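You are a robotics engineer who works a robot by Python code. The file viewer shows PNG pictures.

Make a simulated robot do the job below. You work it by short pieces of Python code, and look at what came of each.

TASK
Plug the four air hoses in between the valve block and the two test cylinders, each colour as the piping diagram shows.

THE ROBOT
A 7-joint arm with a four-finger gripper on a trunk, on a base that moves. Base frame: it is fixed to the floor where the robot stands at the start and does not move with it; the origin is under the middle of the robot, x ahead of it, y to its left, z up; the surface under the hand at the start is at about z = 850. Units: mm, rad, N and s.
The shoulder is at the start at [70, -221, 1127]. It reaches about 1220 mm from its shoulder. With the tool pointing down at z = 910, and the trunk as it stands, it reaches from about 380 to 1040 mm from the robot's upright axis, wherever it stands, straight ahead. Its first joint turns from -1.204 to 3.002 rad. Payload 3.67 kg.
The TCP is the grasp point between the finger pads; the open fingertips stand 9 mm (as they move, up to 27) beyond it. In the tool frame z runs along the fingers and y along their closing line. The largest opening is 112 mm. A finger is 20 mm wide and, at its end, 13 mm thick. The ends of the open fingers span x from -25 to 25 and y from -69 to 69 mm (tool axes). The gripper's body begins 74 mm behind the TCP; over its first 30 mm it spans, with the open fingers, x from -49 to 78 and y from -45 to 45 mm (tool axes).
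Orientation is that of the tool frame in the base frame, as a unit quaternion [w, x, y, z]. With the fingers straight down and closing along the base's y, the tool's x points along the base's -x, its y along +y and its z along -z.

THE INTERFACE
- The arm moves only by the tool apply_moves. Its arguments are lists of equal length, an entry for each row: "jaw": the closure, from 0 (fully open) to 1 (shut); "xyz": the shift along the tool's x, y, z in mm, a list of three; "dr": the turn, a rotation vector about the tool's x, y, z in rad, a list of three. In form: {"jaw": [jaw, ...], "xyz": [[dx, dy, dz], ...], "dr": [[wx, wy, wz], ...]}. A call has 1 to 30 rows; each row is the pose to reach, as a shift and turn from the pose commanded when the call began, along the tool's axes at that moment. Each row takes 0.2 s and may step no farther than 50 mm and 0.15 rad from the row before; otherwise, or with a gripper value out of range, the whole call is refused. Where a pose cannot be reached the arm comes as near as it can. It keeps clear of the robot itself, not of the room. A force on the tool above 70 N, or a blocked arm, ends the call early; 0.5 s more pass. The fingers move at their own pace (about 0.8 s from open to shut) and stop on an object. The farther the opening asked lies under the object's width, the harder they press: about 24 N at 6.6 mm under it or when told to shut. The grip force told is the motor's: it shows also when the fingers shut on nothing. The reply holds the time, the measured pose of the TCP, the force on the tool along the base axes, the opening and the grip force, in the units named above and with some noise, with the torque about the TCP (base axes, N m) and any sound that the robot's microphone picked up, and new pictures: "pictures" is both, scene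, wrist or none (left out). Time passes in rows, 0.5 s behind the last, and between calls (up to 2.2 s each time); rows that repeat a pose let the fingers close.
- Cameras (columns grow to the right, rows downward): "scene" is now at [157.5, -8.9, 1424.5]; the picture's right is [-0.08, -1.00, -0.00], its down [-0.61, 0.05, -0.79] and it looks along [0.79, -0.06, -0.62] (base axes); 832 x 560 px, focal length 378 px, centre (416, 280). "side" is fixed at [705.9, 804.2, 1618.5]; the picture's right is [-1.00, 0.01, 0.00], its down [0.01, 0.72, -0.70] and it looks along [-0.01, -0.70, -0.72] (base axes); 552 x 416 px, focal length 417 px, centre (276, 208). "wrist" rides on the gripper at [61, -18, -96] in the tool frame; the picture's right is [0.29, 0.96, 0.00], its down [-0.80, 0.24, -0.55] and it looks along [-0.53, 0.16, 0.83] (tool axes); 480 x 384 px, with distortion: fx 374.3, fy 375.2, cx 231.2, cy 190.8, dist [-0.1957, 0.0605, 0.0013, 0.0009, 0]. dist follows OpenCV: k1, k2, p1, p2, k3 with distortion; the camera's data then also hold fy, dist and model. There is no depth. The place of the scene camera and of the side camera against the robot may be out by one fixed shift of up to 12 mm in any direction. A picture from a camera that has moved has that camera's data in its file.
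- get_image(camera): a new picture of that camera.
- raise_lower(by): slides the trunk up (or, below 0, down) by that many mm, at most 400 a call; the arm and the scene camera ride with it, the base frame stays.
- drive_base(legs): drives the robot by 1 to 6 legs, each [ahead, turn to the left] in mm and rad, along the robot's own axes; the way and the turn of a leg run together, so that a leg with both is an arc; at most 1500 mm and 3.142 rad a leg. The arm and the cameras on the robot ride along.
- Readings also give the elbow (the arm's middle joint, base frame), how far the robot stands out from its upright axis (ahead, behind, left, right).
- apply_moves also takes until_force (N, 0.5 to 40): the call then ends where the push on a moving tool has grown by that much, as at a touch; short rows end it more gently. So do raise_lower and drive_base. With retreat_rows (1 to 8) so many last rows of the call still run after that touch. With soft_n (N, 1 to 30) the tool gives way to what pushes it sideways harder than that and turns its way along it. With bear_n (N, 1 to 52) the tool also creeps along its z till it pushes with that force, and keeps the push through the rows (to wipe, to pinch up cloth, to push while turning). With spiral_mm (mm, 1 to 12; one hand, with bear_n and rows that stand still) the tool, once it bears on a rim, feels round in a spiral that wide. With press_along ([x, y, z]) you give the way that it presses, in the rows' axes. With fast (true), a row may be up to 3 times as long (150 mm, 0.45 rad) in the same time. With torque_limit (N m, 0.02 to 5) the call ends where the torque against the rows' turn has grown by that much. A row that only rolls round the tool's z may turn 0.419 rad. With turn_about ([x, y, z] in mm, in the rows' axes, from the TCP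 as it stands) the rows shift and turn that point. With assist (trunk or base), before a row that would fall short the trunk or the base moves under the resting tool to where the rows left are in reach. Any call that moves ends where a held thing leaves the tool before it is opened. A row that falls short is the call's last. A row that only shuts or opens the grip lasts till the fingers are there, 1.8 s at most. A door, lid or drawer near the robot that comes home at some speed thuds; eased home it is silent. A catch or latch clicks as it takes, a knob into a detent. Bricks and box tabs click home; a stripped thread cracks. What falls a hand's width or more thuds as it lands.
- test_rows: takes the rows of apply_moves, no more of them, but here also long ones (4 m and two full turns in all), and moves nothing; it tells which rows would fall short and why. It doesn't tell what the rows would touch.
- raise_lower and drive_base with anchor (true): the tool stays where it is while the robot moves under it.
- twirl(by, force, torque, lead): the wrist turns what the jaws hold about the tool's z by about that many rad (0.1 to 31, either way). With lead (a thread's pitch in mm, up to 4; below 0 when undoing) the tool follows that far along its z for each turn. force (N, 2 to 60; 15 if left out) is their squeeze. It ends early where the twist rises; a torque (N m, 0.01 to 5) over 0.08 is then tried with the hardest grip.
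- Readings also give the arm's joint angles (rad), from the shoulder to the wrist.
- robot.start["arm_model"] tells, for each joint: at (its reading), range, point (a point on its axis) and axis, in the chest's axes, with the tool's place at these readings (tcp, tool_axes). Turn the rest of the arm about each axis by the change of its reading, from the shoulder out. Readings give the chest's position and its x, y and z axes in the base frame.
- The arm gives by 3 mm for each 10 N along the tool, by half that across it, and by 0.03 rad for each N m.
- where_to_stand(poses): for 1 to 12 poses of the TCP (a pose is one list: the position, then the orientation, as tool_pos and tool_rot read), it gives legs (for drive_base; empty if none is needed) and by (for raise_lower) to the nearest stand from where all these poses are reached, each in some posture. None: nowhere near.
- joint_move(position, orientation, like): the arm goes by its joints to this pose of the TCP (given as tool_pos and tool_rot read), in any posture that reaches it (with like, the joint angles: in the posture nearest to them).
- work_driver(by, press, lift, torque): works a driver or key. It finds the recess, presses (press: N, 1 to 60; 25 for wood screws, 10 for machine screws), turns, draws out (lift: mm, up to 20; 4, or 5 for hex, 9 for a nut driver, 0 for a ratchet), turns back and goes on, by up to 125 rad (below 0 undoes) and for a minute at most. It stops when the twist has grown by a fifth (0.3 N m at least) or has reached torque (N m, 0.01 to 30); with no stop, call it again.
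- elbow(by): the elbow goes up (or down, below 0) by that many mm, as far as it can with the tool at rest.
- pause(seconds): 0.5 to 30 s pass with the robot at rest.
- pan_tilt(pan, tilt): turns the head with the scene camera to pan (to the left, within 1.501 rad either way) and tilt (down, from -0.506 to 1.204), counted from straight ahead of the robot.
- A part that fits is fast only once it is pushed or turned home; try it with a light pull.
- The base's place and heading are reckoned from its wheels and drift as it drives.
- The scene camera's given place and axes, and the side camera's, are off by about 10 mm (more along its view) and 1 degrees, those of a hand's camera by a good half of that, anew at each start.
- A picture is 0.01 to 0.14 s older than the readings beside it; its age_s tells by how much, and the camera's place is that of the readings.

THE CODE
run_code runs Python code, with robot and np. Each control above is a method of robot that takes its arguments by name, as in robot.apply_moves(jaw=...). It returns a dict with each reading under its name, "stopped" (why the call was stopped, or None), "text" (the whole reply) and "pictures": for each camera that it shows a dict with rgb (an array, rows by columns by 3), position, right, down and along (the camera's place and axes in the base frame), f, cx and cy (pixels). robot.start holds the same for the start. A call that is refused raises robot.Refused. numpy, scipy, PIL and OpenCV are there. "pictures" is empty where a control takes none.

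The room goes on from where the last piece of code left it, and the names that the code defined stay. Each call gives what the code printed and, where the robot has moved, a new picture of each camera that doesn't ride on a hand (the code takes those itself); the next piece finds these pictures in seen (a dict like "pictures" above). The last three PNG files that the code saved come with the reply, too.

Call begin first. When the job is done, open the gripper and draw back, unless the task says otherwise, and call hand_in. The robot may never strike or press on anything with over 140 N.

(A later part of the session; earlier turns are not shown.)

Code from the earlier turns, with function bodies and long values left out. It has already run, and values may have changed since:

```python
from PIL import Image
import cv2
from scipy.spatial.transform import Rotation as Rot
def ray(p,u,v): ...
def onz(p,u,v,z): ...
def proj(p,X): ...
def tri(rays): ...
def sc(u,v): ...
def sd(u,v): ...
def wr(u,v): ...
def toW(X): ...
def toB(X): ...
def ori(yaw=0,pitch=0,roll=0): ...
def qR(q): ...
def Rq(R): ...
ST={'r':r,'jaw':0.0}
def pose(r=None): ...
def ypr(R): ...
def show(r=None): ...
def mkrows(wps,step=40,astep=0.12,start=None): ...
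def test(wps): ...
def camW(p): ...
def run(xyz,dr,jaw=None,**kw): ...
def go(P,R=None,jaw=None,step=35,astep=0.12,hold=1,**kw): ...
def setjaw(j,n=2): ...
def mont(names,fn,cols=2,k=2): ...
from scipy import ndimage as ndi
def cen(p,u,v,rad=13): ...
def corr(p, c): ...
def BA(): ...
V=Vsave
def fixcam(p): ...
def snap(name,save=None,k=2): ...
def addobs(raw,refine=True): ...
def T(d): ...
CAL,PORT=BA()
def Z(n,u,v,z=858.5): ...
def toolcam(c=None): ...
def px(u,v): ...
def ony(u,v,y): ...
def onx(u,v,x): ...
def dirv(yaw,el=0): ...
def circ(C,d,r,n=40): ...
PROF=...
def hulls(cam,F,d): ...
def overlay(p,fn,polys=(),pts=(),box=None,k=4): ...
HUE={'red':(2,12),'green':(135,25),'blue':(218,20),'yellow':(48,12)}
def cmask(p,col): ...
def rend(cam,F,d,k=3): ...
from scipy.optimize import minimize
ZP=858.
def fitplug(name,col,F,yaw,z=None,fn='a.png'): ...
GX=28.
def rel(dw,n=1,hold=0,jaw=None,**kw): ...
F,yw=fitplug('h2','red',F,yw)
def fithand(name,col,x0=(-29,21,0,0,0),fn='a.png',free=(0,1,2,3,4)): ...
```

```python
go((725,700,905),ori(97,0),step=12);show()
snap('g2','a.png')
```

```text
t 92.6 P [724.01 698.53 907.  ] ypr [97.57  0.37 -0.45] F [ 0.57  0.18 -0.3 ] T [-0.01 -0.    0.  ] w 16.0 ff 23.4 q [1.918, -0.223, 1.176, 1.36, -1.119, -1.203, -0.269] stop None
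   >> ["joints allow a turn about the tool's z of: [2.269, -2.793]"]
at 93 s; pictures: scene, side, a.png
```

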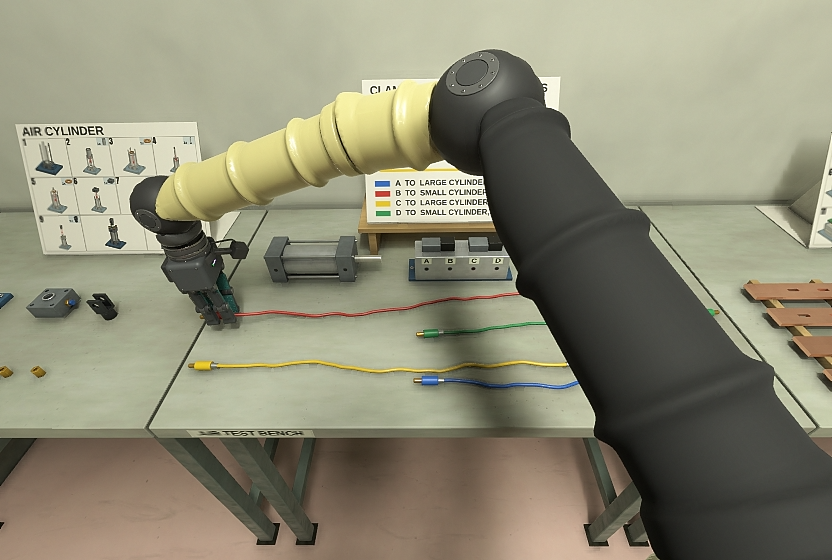

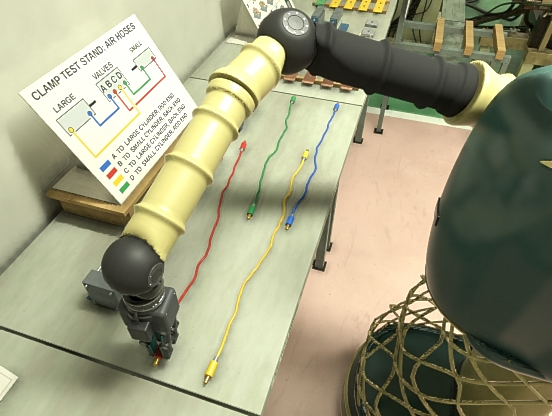

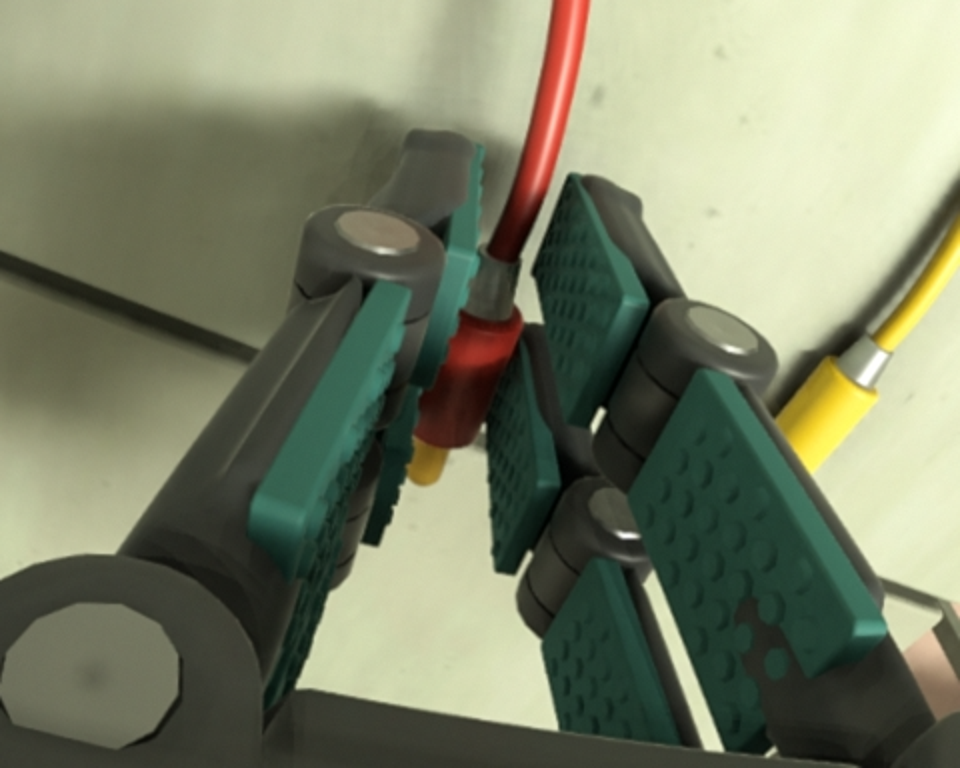

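```python
go((765,560,925),ori(60,0),step=12,astep=0.06);show()
snap('g2','a.png')
```

```text
t 96.2 P [764.39 561.61 924.3 ] ypr [59.79 -0.36  0.02] F [ 0.23  0.92 -0.6 ] T [ 0.06 -0.01 -0.01] w 16.0 ff 23.5 q [2.016, -0.01, 1.073, 1.548, -1.061, -1.14, 0.284] stop None
   >> ["joints allow a turn about the tool's z of: [2.793, -3.316]"]
at 97 s; pictures: scene, side, a.png
```

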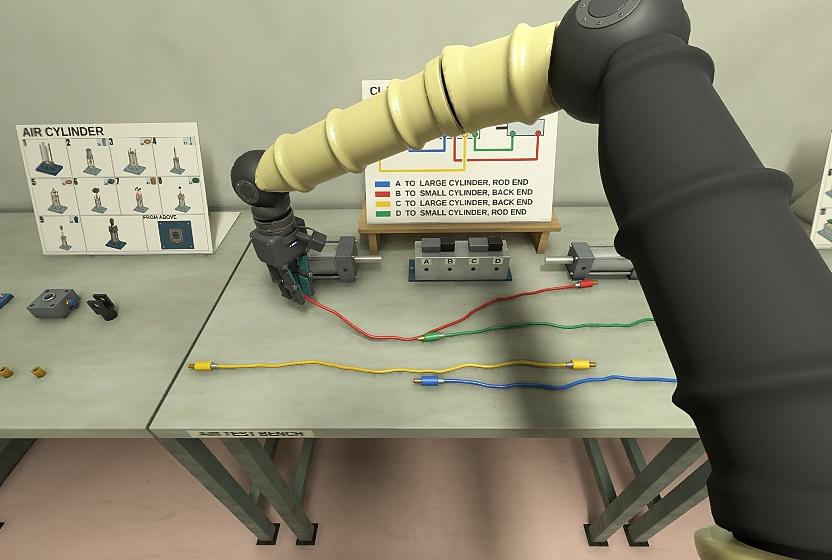

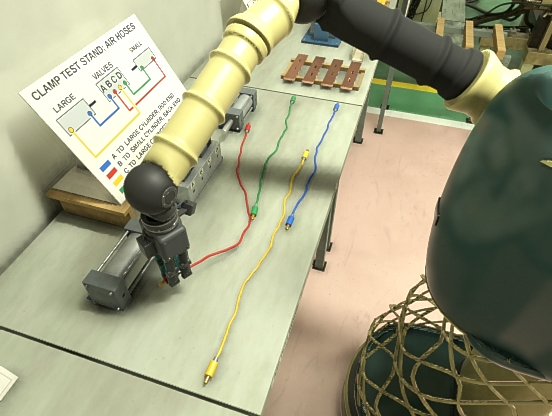

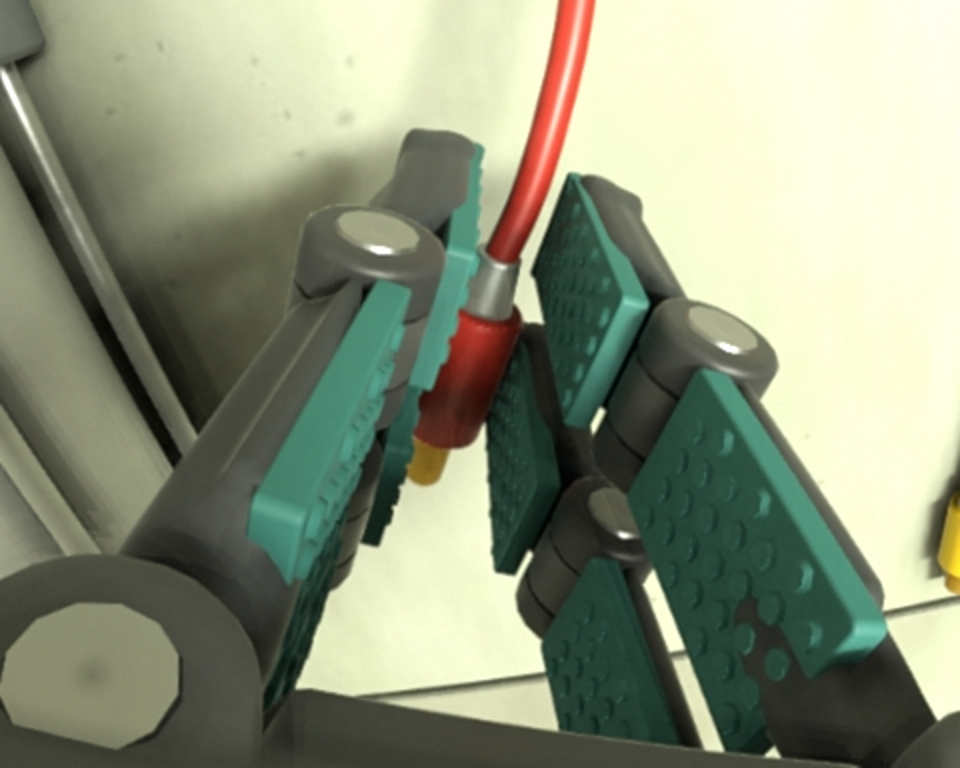

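```python
go((722,695,905),ori(95,0),step=12,astep=0.06);show()
go((722,695,886),ori(95,0),step=8)
rel((0,0,-12),n=12,until_force=3);show()
rel((0,0,1),n=1)
setjaw(0.62);show()
rel((0,0,100),n=6,hold=1);show()
go((760,200,1010),ori(0,0),step=40)
go((790,90,960),ori(-80,0),step=40);show()
snap('h','a.png')
```

```text
t 99.8 P [722.78 695.19 904.9 ] ypr [94.88 -0.07 -0.09] F [-1.01  0.51 -0.6 ] T [ 0.02  0.01 -0.01] w 16.0 ff 23.6 q [1.909, -0.22, 1.178, 1.365, -1.124, -1.213, -0.22] stop None
   >> ["joints allow a turn about the tool's z of: [2.269, -2.793]"]
t 103.4 P [721.32 693.88 877.7 ] ypr [94.88 -0.07 -0.09] F [-0.01 -0.63  1.  ] T [-0.04 -0.01  0.02] w 16.0 ff 24.1 q [1.89, -0.23, 1.145, 1.365, -1.133, -1.178, -0.216] stop stopped in row 11: the force on the tool changed by as much as was asked; the commanded pose now lies on the row's line, as far along as the tool got
   >> ["joints allow a turn about the tool's z of: [2.269, -2.793]", "stopped in row 11: the force on the tool changed by as much as was asked; the commanded pose now lies on the row's line, as far along as the tool got"]
t 104.6 P [722.22 696.59 878.7 ] ypr [94.88 -0.23 -0.11] F [-0.32  0.   -0.4 ] T [-0.01  0.03 -0.01] w 42.4 ff 0.0 q [1.892, -0.23, 1.145, 1.367, -1.131, -1.178, -0.216] stop None
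   >> ['mean force: [-0.01, 0.26, -0.39]', "joints allow a turn about the tool's z of: [2.269, -2.793]"]
t 106.2 P [722.36 693.9  979.6 ] ypr [94.88 -0.07 -0.09] F [-0.6   0.23 -0.1 ] T [-0.03  0.   -0.02] w 42.4 ff 0.0 q [1.99, -0.201, 1.23, 1.358, -1.058, -1.281, -0.244] stop None
   >> ["joints allow a turn about the tool's z of: [2.269, -2.793]"]
t 113.0 P [790.84  89.47 962.5 ] ypr [-79.75   0.06   0.25] F [-0.5   0.57 -0.2 ] T [-0.02 -0.03  0.02] w 42.4 ff 0.1 q [2.47, 0.478, 0.391, 1.906, -0.846, -0.871, 2.061] stop None
   >> ["joints allow a turn about the tool's z of: [1.92, -5.236]"]
at 114 s; pictures: scene, side, a.png
```

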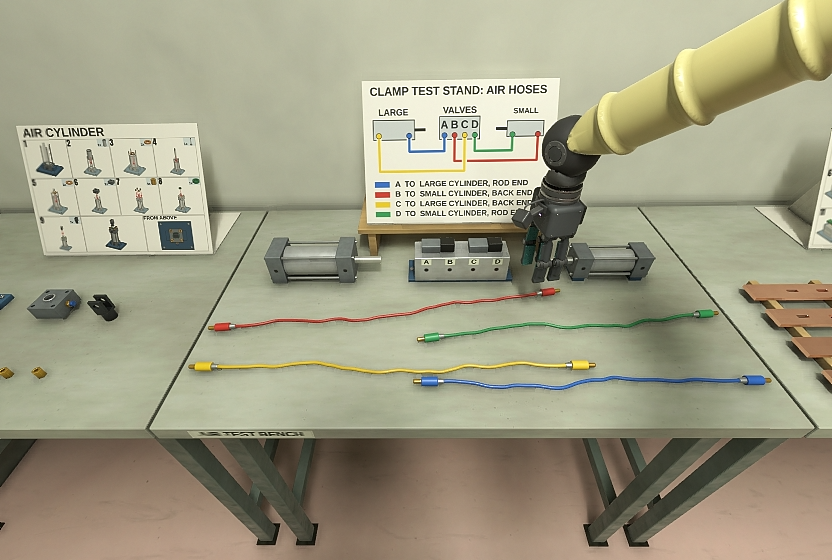

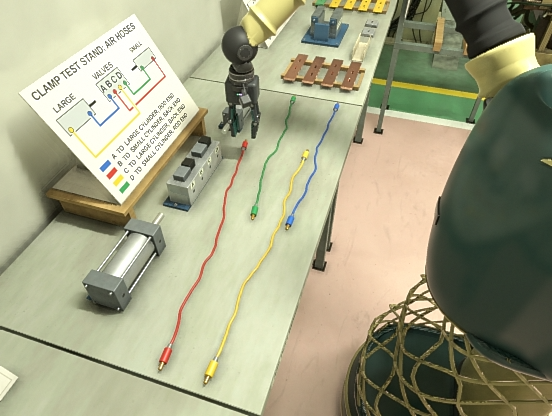

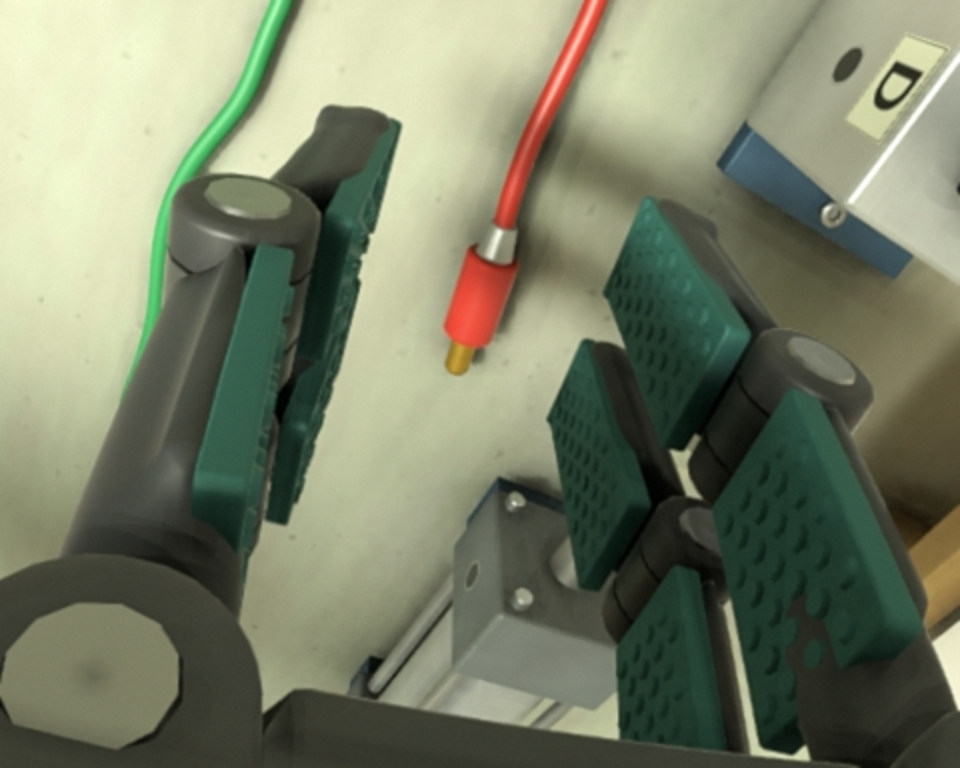

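```python
ZP=858.5
def guess(name,tip,end):
    a=Z(name,*tip,ZP);b=Z(name,*end,ZP);d=(a-b)/np.linalg.norm(a-b)
    print('len',np.linalg.norm(a-b));return a-16*d,np.degrees(np.arctan2(d[1],d[0]))
def approach(col,F,yw,jaw=0.65):
    go(np.r_[(F-dirv(yw)*GX)[:2],900],ori(yw,0),jaw=jaw,step=20);snap('h')
    F,yw=fitplug('h',col,F,yw,fn='b.png')
    return F,yw
def descend(col,F,yw):
    go(np.r_[(F-dirv(yw)*GX)[:2],886],ori(yw,0),step=10)
    rel((0,0,-14),n=14,until_force=3);show()
    rel((0,0,0.7),n=1)
    snap('h2')
    return fitplug('h2',col,F,yw,z=pose()[0][2]-20)
F,yw=guess('h',(456,374),(505,228));F,yw=fitplug('h','red',F,yw)
F,yw=approach('red',F,yw)
F,yw=descend('red',F,yw)
```

```text
len 52.430102270710805
fit h [814.03  38.22 858.5 ] -78.80524100214318 in tool [-54.41  13.1  104.31]
fit h [812.96  39.57 858.5 ] -78.42236920806201 in tool [-28.02   0.21  39.57]
t 119.0 P [808.91  65.16 877.4 ] ypr [-78.78  -0.07  -0.25] F [-0.41  0.6   1.3 ] T [ 0.01 -0.02  0.03] w 39.7 ff 0.0 q [2.335, 0.482, 0.358, 1.855, -0.909, -0.778, 2.033] stop stopped in row 12: the force on the tool changed by as much as was asked; the commanded pose now lies on the row's line, as far along as the tool got
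   >> ["joints allow a turn about the tool's z of: [2.269, -5.236]", "stopped in row 12: the force on the tool changed by as much as was asked; the commanded pose now lies on the row's line, as far along as the tool got"]
fit h2 [814.01  38.31 857.5 ] -78.6630264438069 in tool [-27.98   0.44  19.97]
at 120 s; pictures: scene, side, b.png, a.png
```

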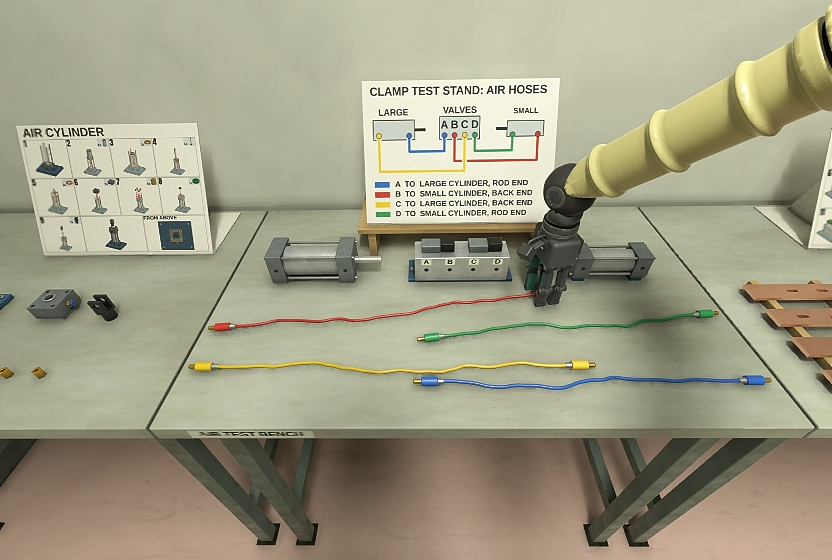

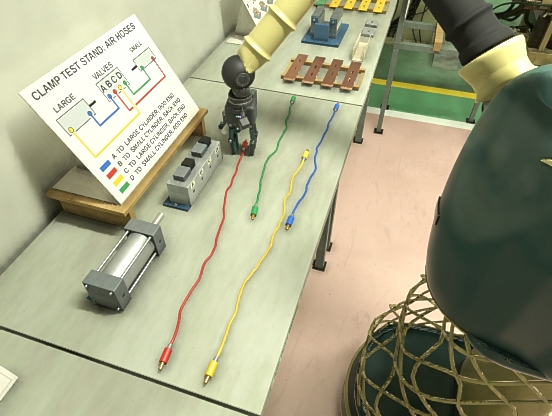

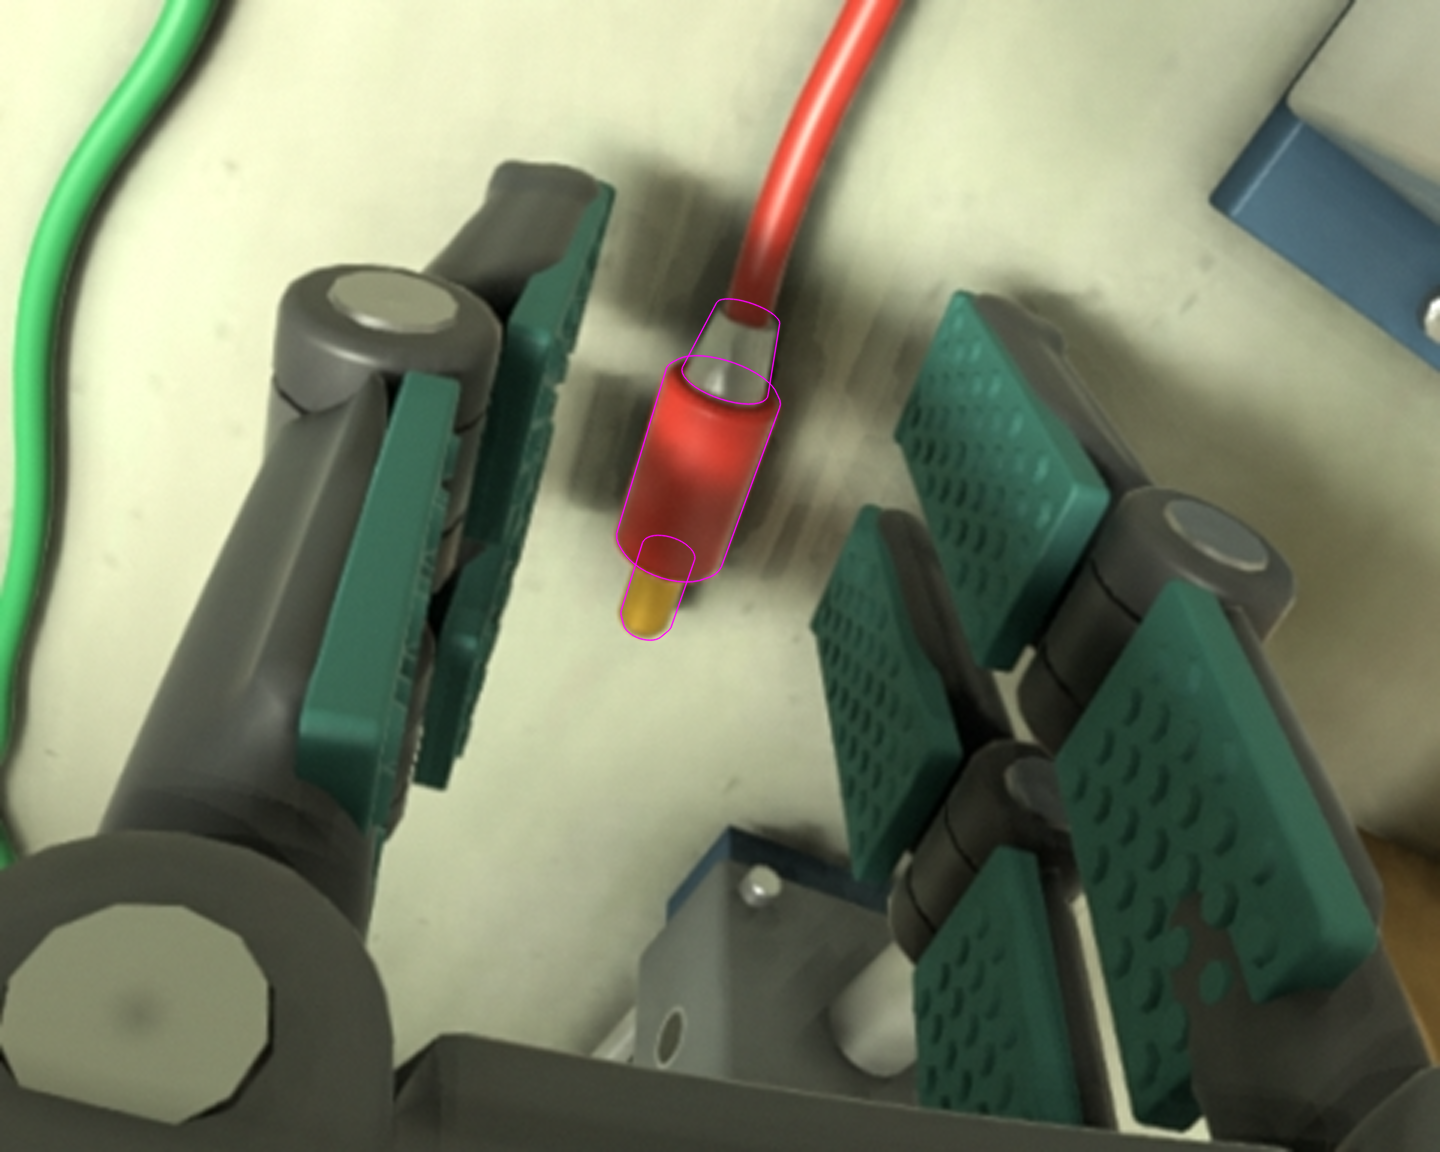

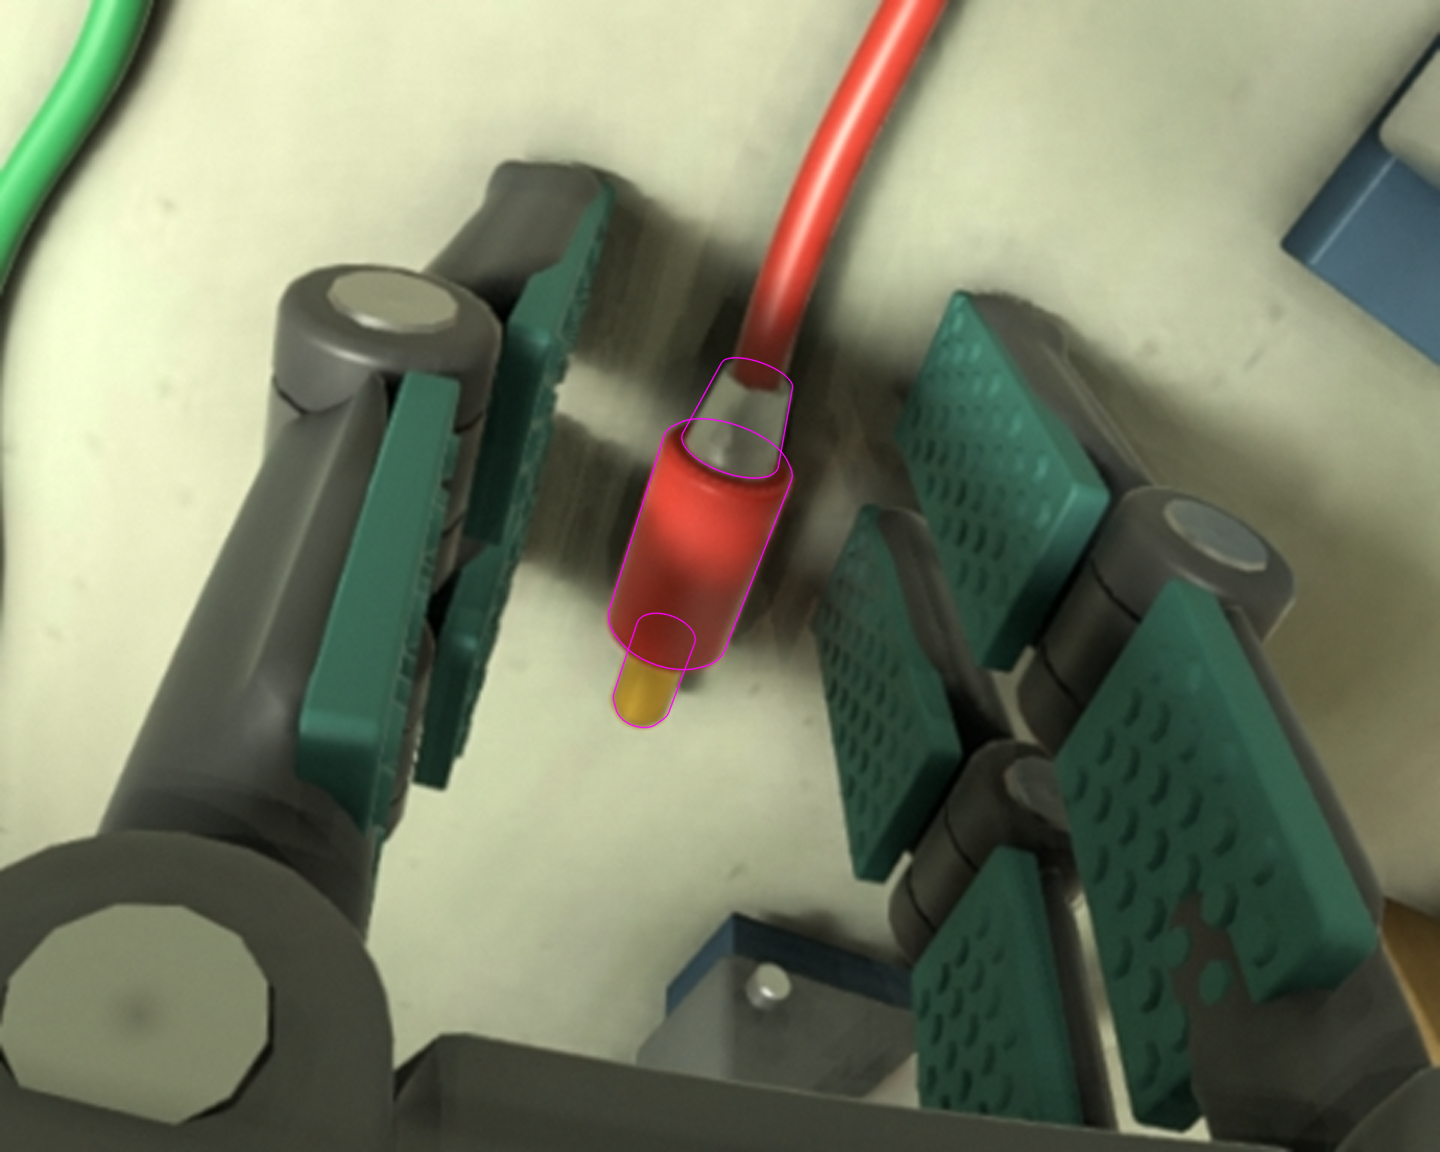

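```python
def grip():
    setjaw(0.8);setjaw(1.0,3);show();snap('g0')
grip()
rel((0,0,45),n=4)
go((775,-20,925),ori(-80,0),step=12)
go((775,-110,925),ori(-55,0),step=12,astep=0.06)
go((785,-153.5,909),ori(0,0),step=12,astep=0.07);show()
Fh=np.array([-28,0,20.]);dh=np.array([-1.,0,0])
def look(port,fn='a.png',name='i'):
    p=snap(name);cam=corr(p,CAL);X=PORT[port]
    overlay(p,fn,list(hulls(toolcam(),Fh,dh).values())+[proj(cam,circ(X,np.array([1.,0,0]),4.6))],k=3)
    return p
look('Sb')
```

```text
t 121.8 P [807.74  64.88 878.6 ] ypr [-78.78  -0.07  -0.25] F [-0.63  0.01 -0.4 ] T [ 0.02  0.01 -0.01] w 15.9 ff 23.9 q [2.337, 0.482, 0.358, 1.857, -0.906, -0.78, 2.033] stop None
   >> ['mean force: [0.0, 0.05, 0.0]', "joints allow a turn about the tool's z of: [2.269, -5.236]"]
t 130.8 P [ 786.97 -154.51  909.7 ] ypr [-0.1   0.14  0.6 ] F [-1.17 -0.27 -0.6 ] T [ 0.03 -0.01  0.  ] w 15.9 ff 24.3 q [2.431, 0.946, 0.37, 1.787, -1.154, -1.075, 0.445] stop None
   >> ["joints allow a turn about the tool's z of: [4.189, -3.491]"]
at 131 s; pictures: scene, side, a.png
```

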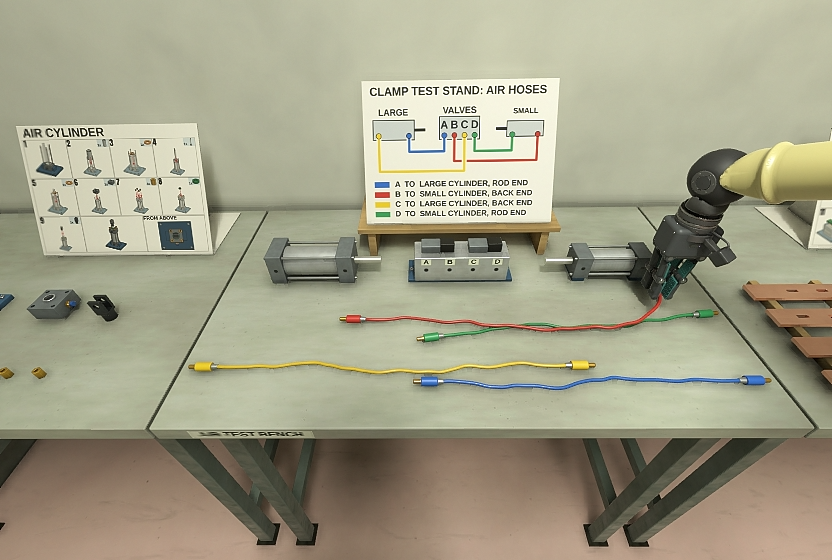

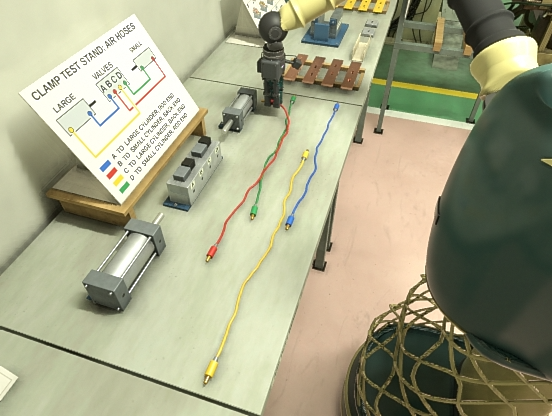

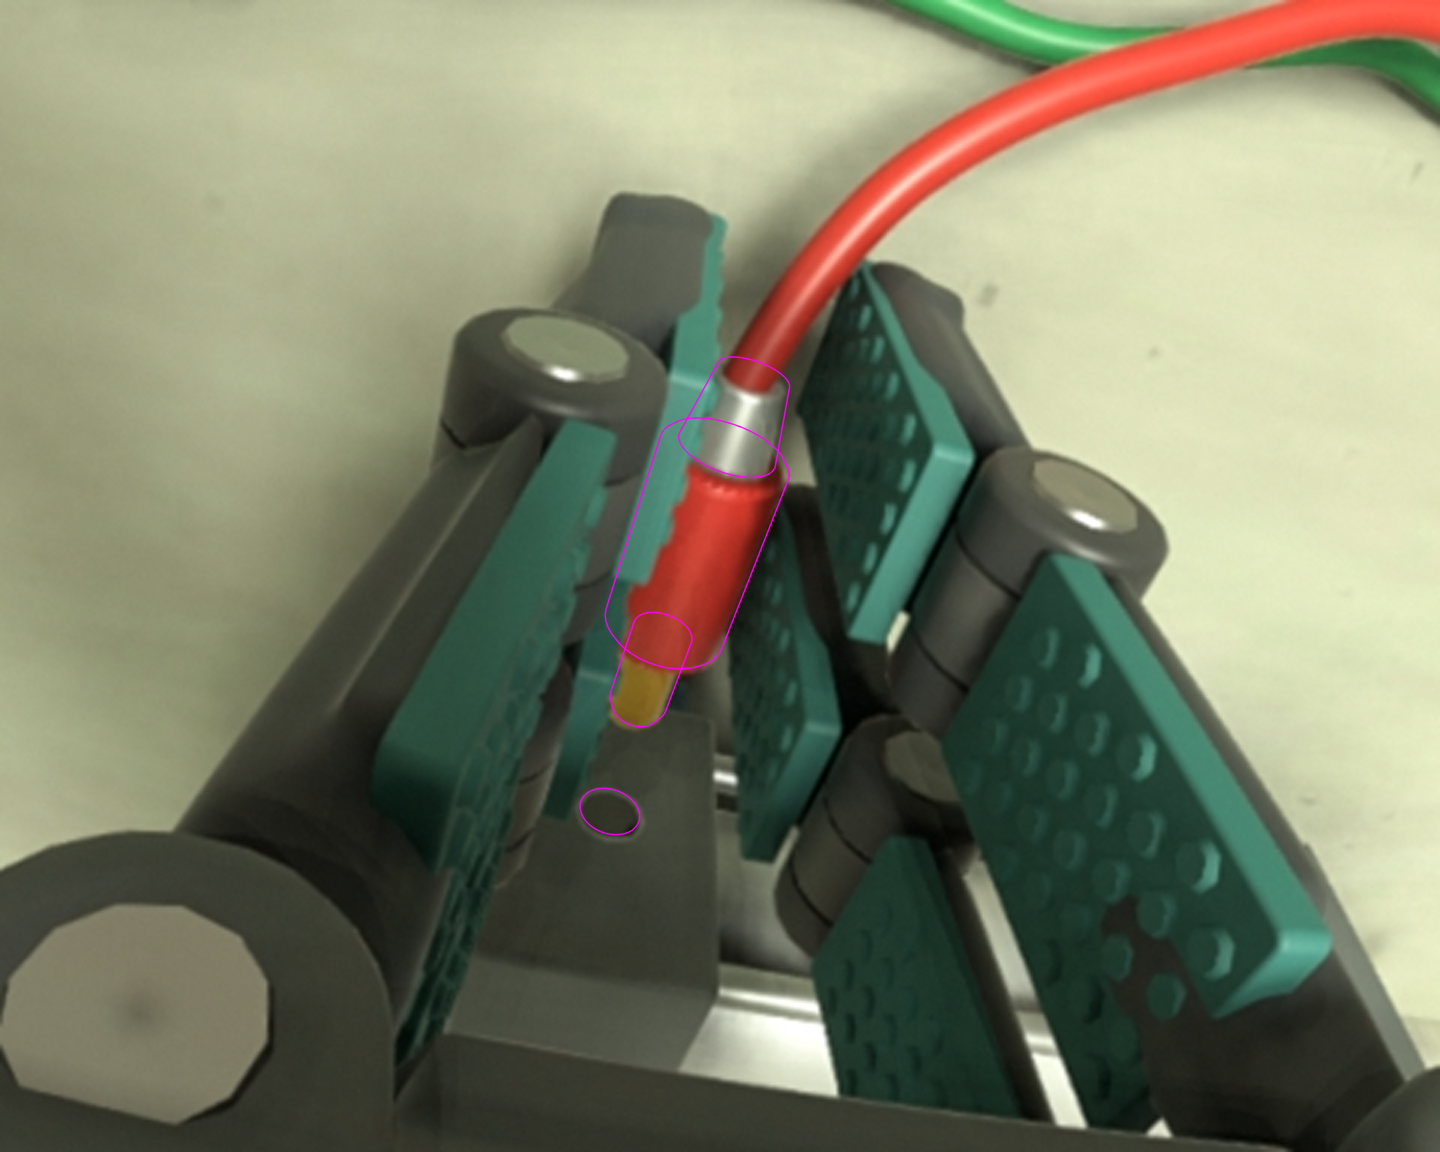

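```python
def holefit(p,port):
    cam=corr(p,CAL);X=PORT[port].copy();g=ndi.gaussian_filter(p['rgb'].astype(float).mean(2),0.5);e=np.array([1.,0,0])
    best=[]
    for dv in np.arange(-4,4.01,.25):
        for dz in np.arange(-4,4.01,.25):
            C=X+[0,dv,dz];a=proj(cam,circ(C,e,3.6,24));b=proj(cam,circ(C,e,5.0,24))
            d=ndi.map_coordinates(g,b.T[::-1],order=1)-ndi.map_coordinates(g,a.T[::-1],order=1)
            best.append((np.mean(np.sqrt(np.clip(d,0,None))),dv,dz))
    best.sort(reverse=True);top=np.array(best[:8]);return X+np.r_[0,top[:,1:].mean(0)]
def look(port,fn='a.png',name='i',fit=True,box=(120,100,330,340),k=5):
    p=snap(name);cam=corr(p,CAL);X=holefit(p,port) if fit else PORT[port]
    overlay(p,fn,list(hulls(toolcam(),Fh,dh).values())+[proj(cam,circ(X,np.array([1.,0,0]),4.6))],k=k,box=box)
    tip=p['P']+p['R']@(Fh+15*dh);print('hole',X,'hole-tip',X-tip);return X-tip
e=look('Sb')
go(pose()[0]+[e[0]-11,e[1],e[2]],ori(0,0),step=5);show()
e=look('Sb')
```

```text
hole [ 850.03 -153.28  889.82] hole-tip [19.98  1.64  0.4 ]
t 132.6 P [ 795.08 -152.93  909.9 ] ypr [0.35 0.1  0.13] F [ 0.19 -0.25 -0.7 ] T [ 0.01 -0.03 -0.02] w 15.9 ff 23.8 q [2.416, 0.927, 0.379, 1.766, -1.145, -1.073, 0.435] stop None
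   >> ["joints allow a turn about the tool's z of: [4.189, -3.491]"]
hole [ 850.03 -151.81  888.92] hole-tip [12.01  0.53 -1.26]
at 133 s; pictures: scene, side, a.png
```

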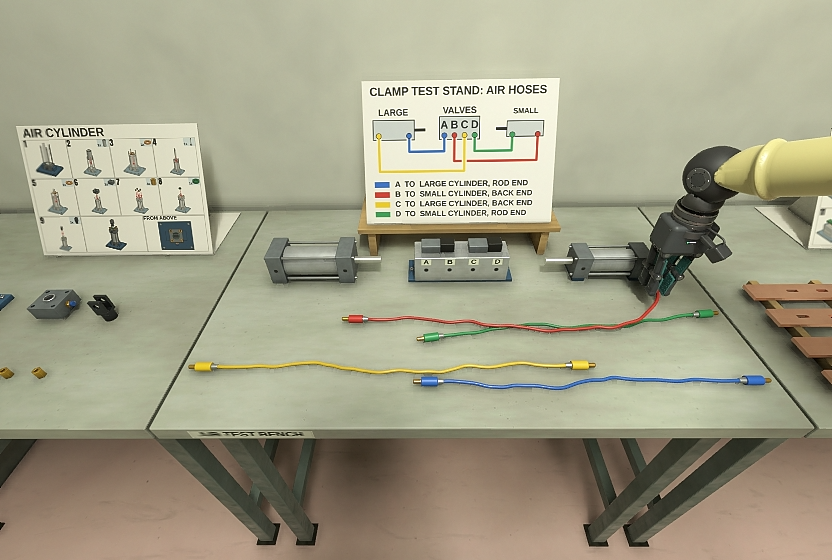

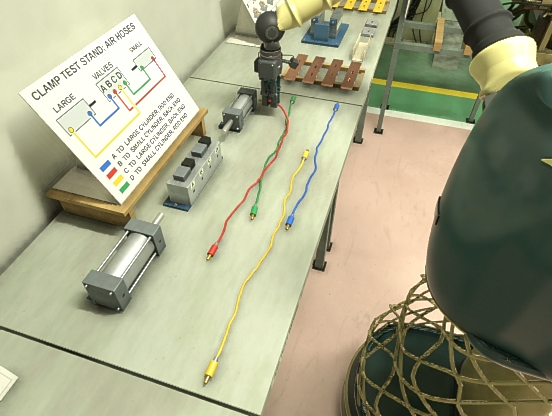

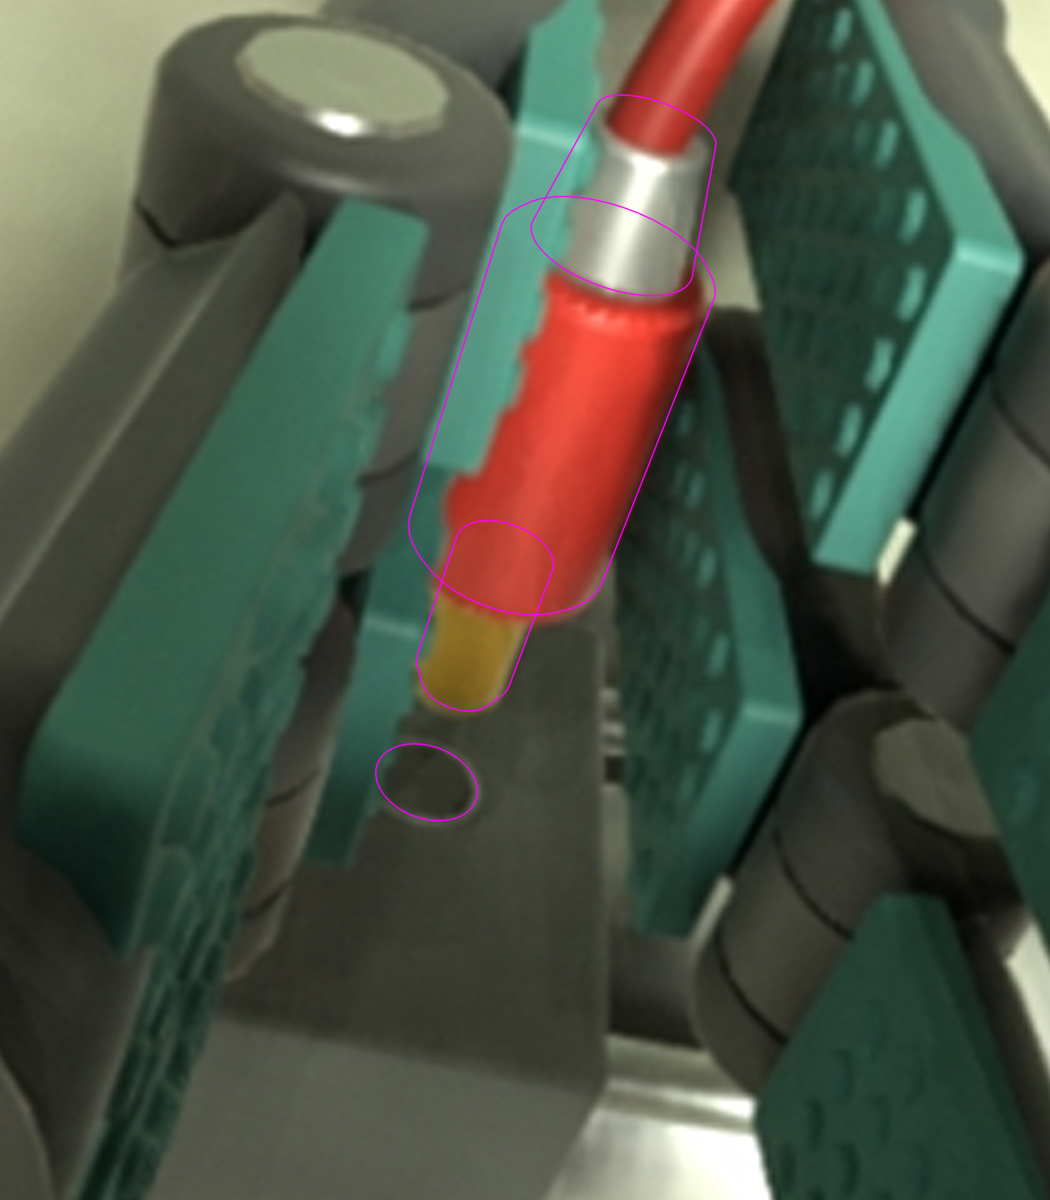

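```python
rel((4,0.8,-0.6),n=2,hold=1)
rel((26,0,0),n=26,until_force=5);show()
look('Sb',fit=False)
```

```text
t 136.9 P [ 808.77 -153.01  910.4 ] ypr [ 0.12  0.24 -0.08] F [-0.78 -2.14  2.2 ] T [-0.05 -0.09 -0.14] w 15.9 ff 23.8 q [2.389, 0.911, 0.4, 1.735, -1.134, -1.075, 0.426] stop stopped in row 12: the force on the tool changed by as much as was asked; the commanded pose now lies on the row's line, as far along as the tool got
   >> ["joints allow a turn about the tool's z of: [4.189, -3.491]", "stopped in row 12: the force on the tool changed by as much as was asked; the commanded pose now lies on the row's line, as far along as the tool got"]
hole [ 850.03 -153.53  888.95] hole-tip [-1.73 -0.55 -1.64]
at 137 s; pictures: scene, side, a.png
```

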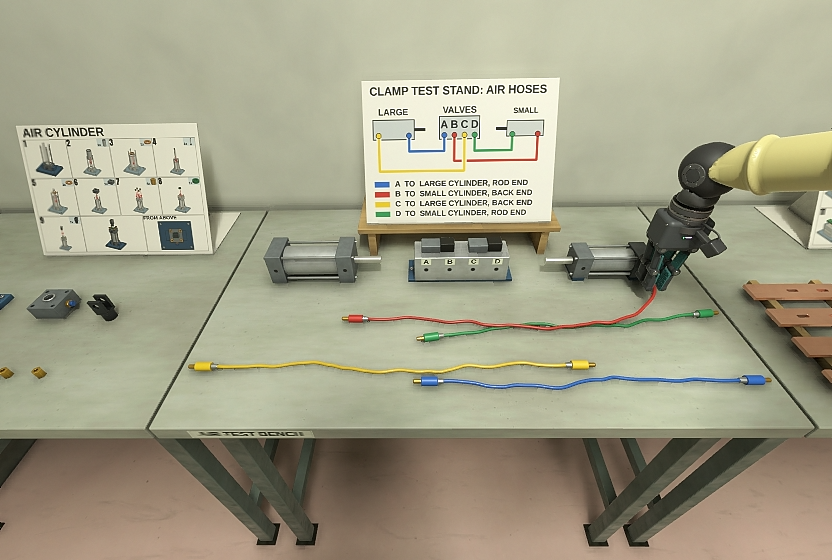

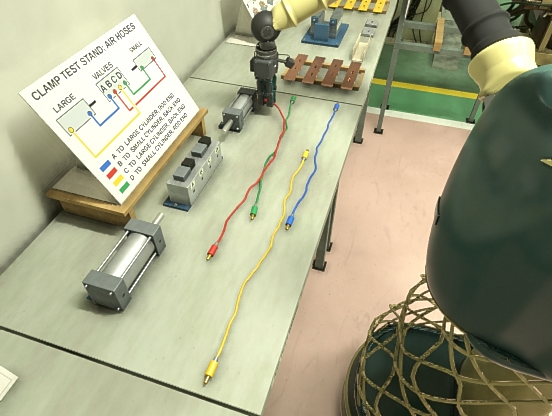

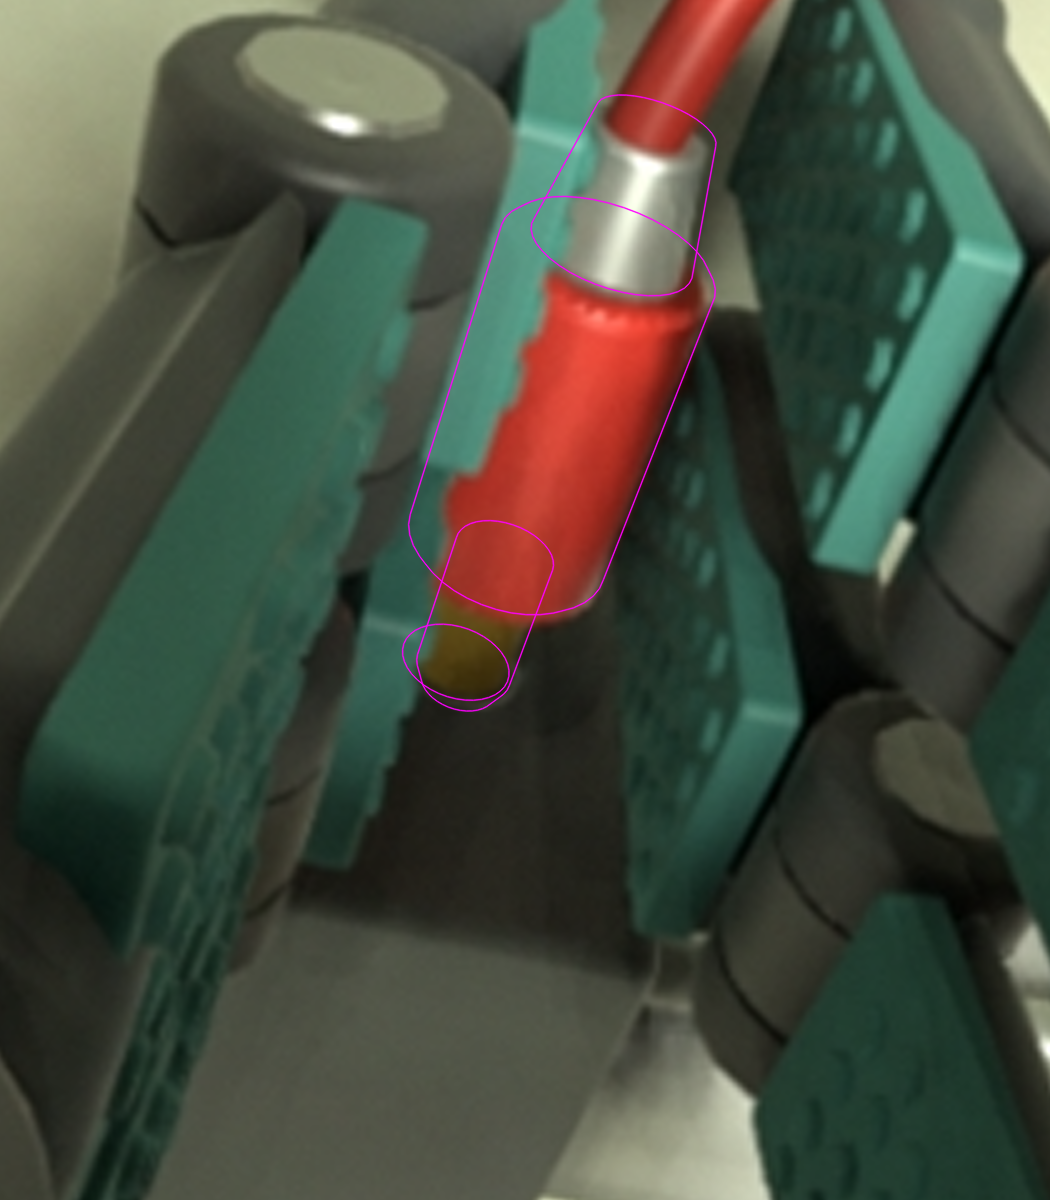

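```python
def brief():
    r=ST['r'];P,R=pose();f=toW(r.get('mean force',r['contact_force']))
    ex=[l for l in r['text'].split('\n') if any(w in l.lower() for w in('sound','click','heard','stopped','micro'))]
    print('P',P,'F',f,'T',toW(r['ft_torque']),'w',r['gripper_width'],ex);return f
rel((0,-0.4,0.6),n=1,hold=3);brief()
for i in range(8):
    rel((2,0,0),n=2,hold=3);f=brief()
    if f[0]<-14 or np.hypot(f[1],f[2])>8: break
look('Sb',fit=False)
```

```text
P [ 808.67 -153.05  910.4 ] F [ 0.53 -2.74  1.42] T [-0.06 -0.08 -0.13] w 15.9 []
P [ 810.26 -152.11  909.9 ] F [-2.41 -1.63 -0.22] T [-0.02  0.07 -0.08] w 15.9 []
P [ 811.22 -151.49  909.2 ] F [-5.08 -2.4   2.34] T [-0.04 -0.   -0.15] w 15.9 []
P [ 813.23 -152.51  910.3 ] F [-3.52 -2.99  0.17] T [-0.04  0.05 -0.12] w 15.9 []
P [ 814.66 -152.05  909.2 ] F [-6.58 -3.21  1.14] T [-0.09  0.09 -0.16] w 15.9 []
P [ 815.35 -151.93  910.3 ] F [-9.16 -3.84  2.8 ] T [-0.08  0.05 -0.15] w 15.9 []
P [ 815.92 -152.06  910.2 ] F [-12.99  -3.15   2.7 ] T [-0.03  0.16 -0.16] w 15.9 []
P [ 818.99 -152.44  909.8 ] F [-9.29 -3.07  1.97] T [-0.07  0.1  -0.12] w 15.9 ['heard: snap']
P [ 820.13 -152.07  910.2 ] F [-12.24  -2.48   2.41] T [-0.1   0.12 -0.08] w 15.9 []
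hole [ 850.03 -153.53  888.95] hole-tip [-12.97  -1.53  -0.97]
at 148 s; pictures: scene, side, a.png
```

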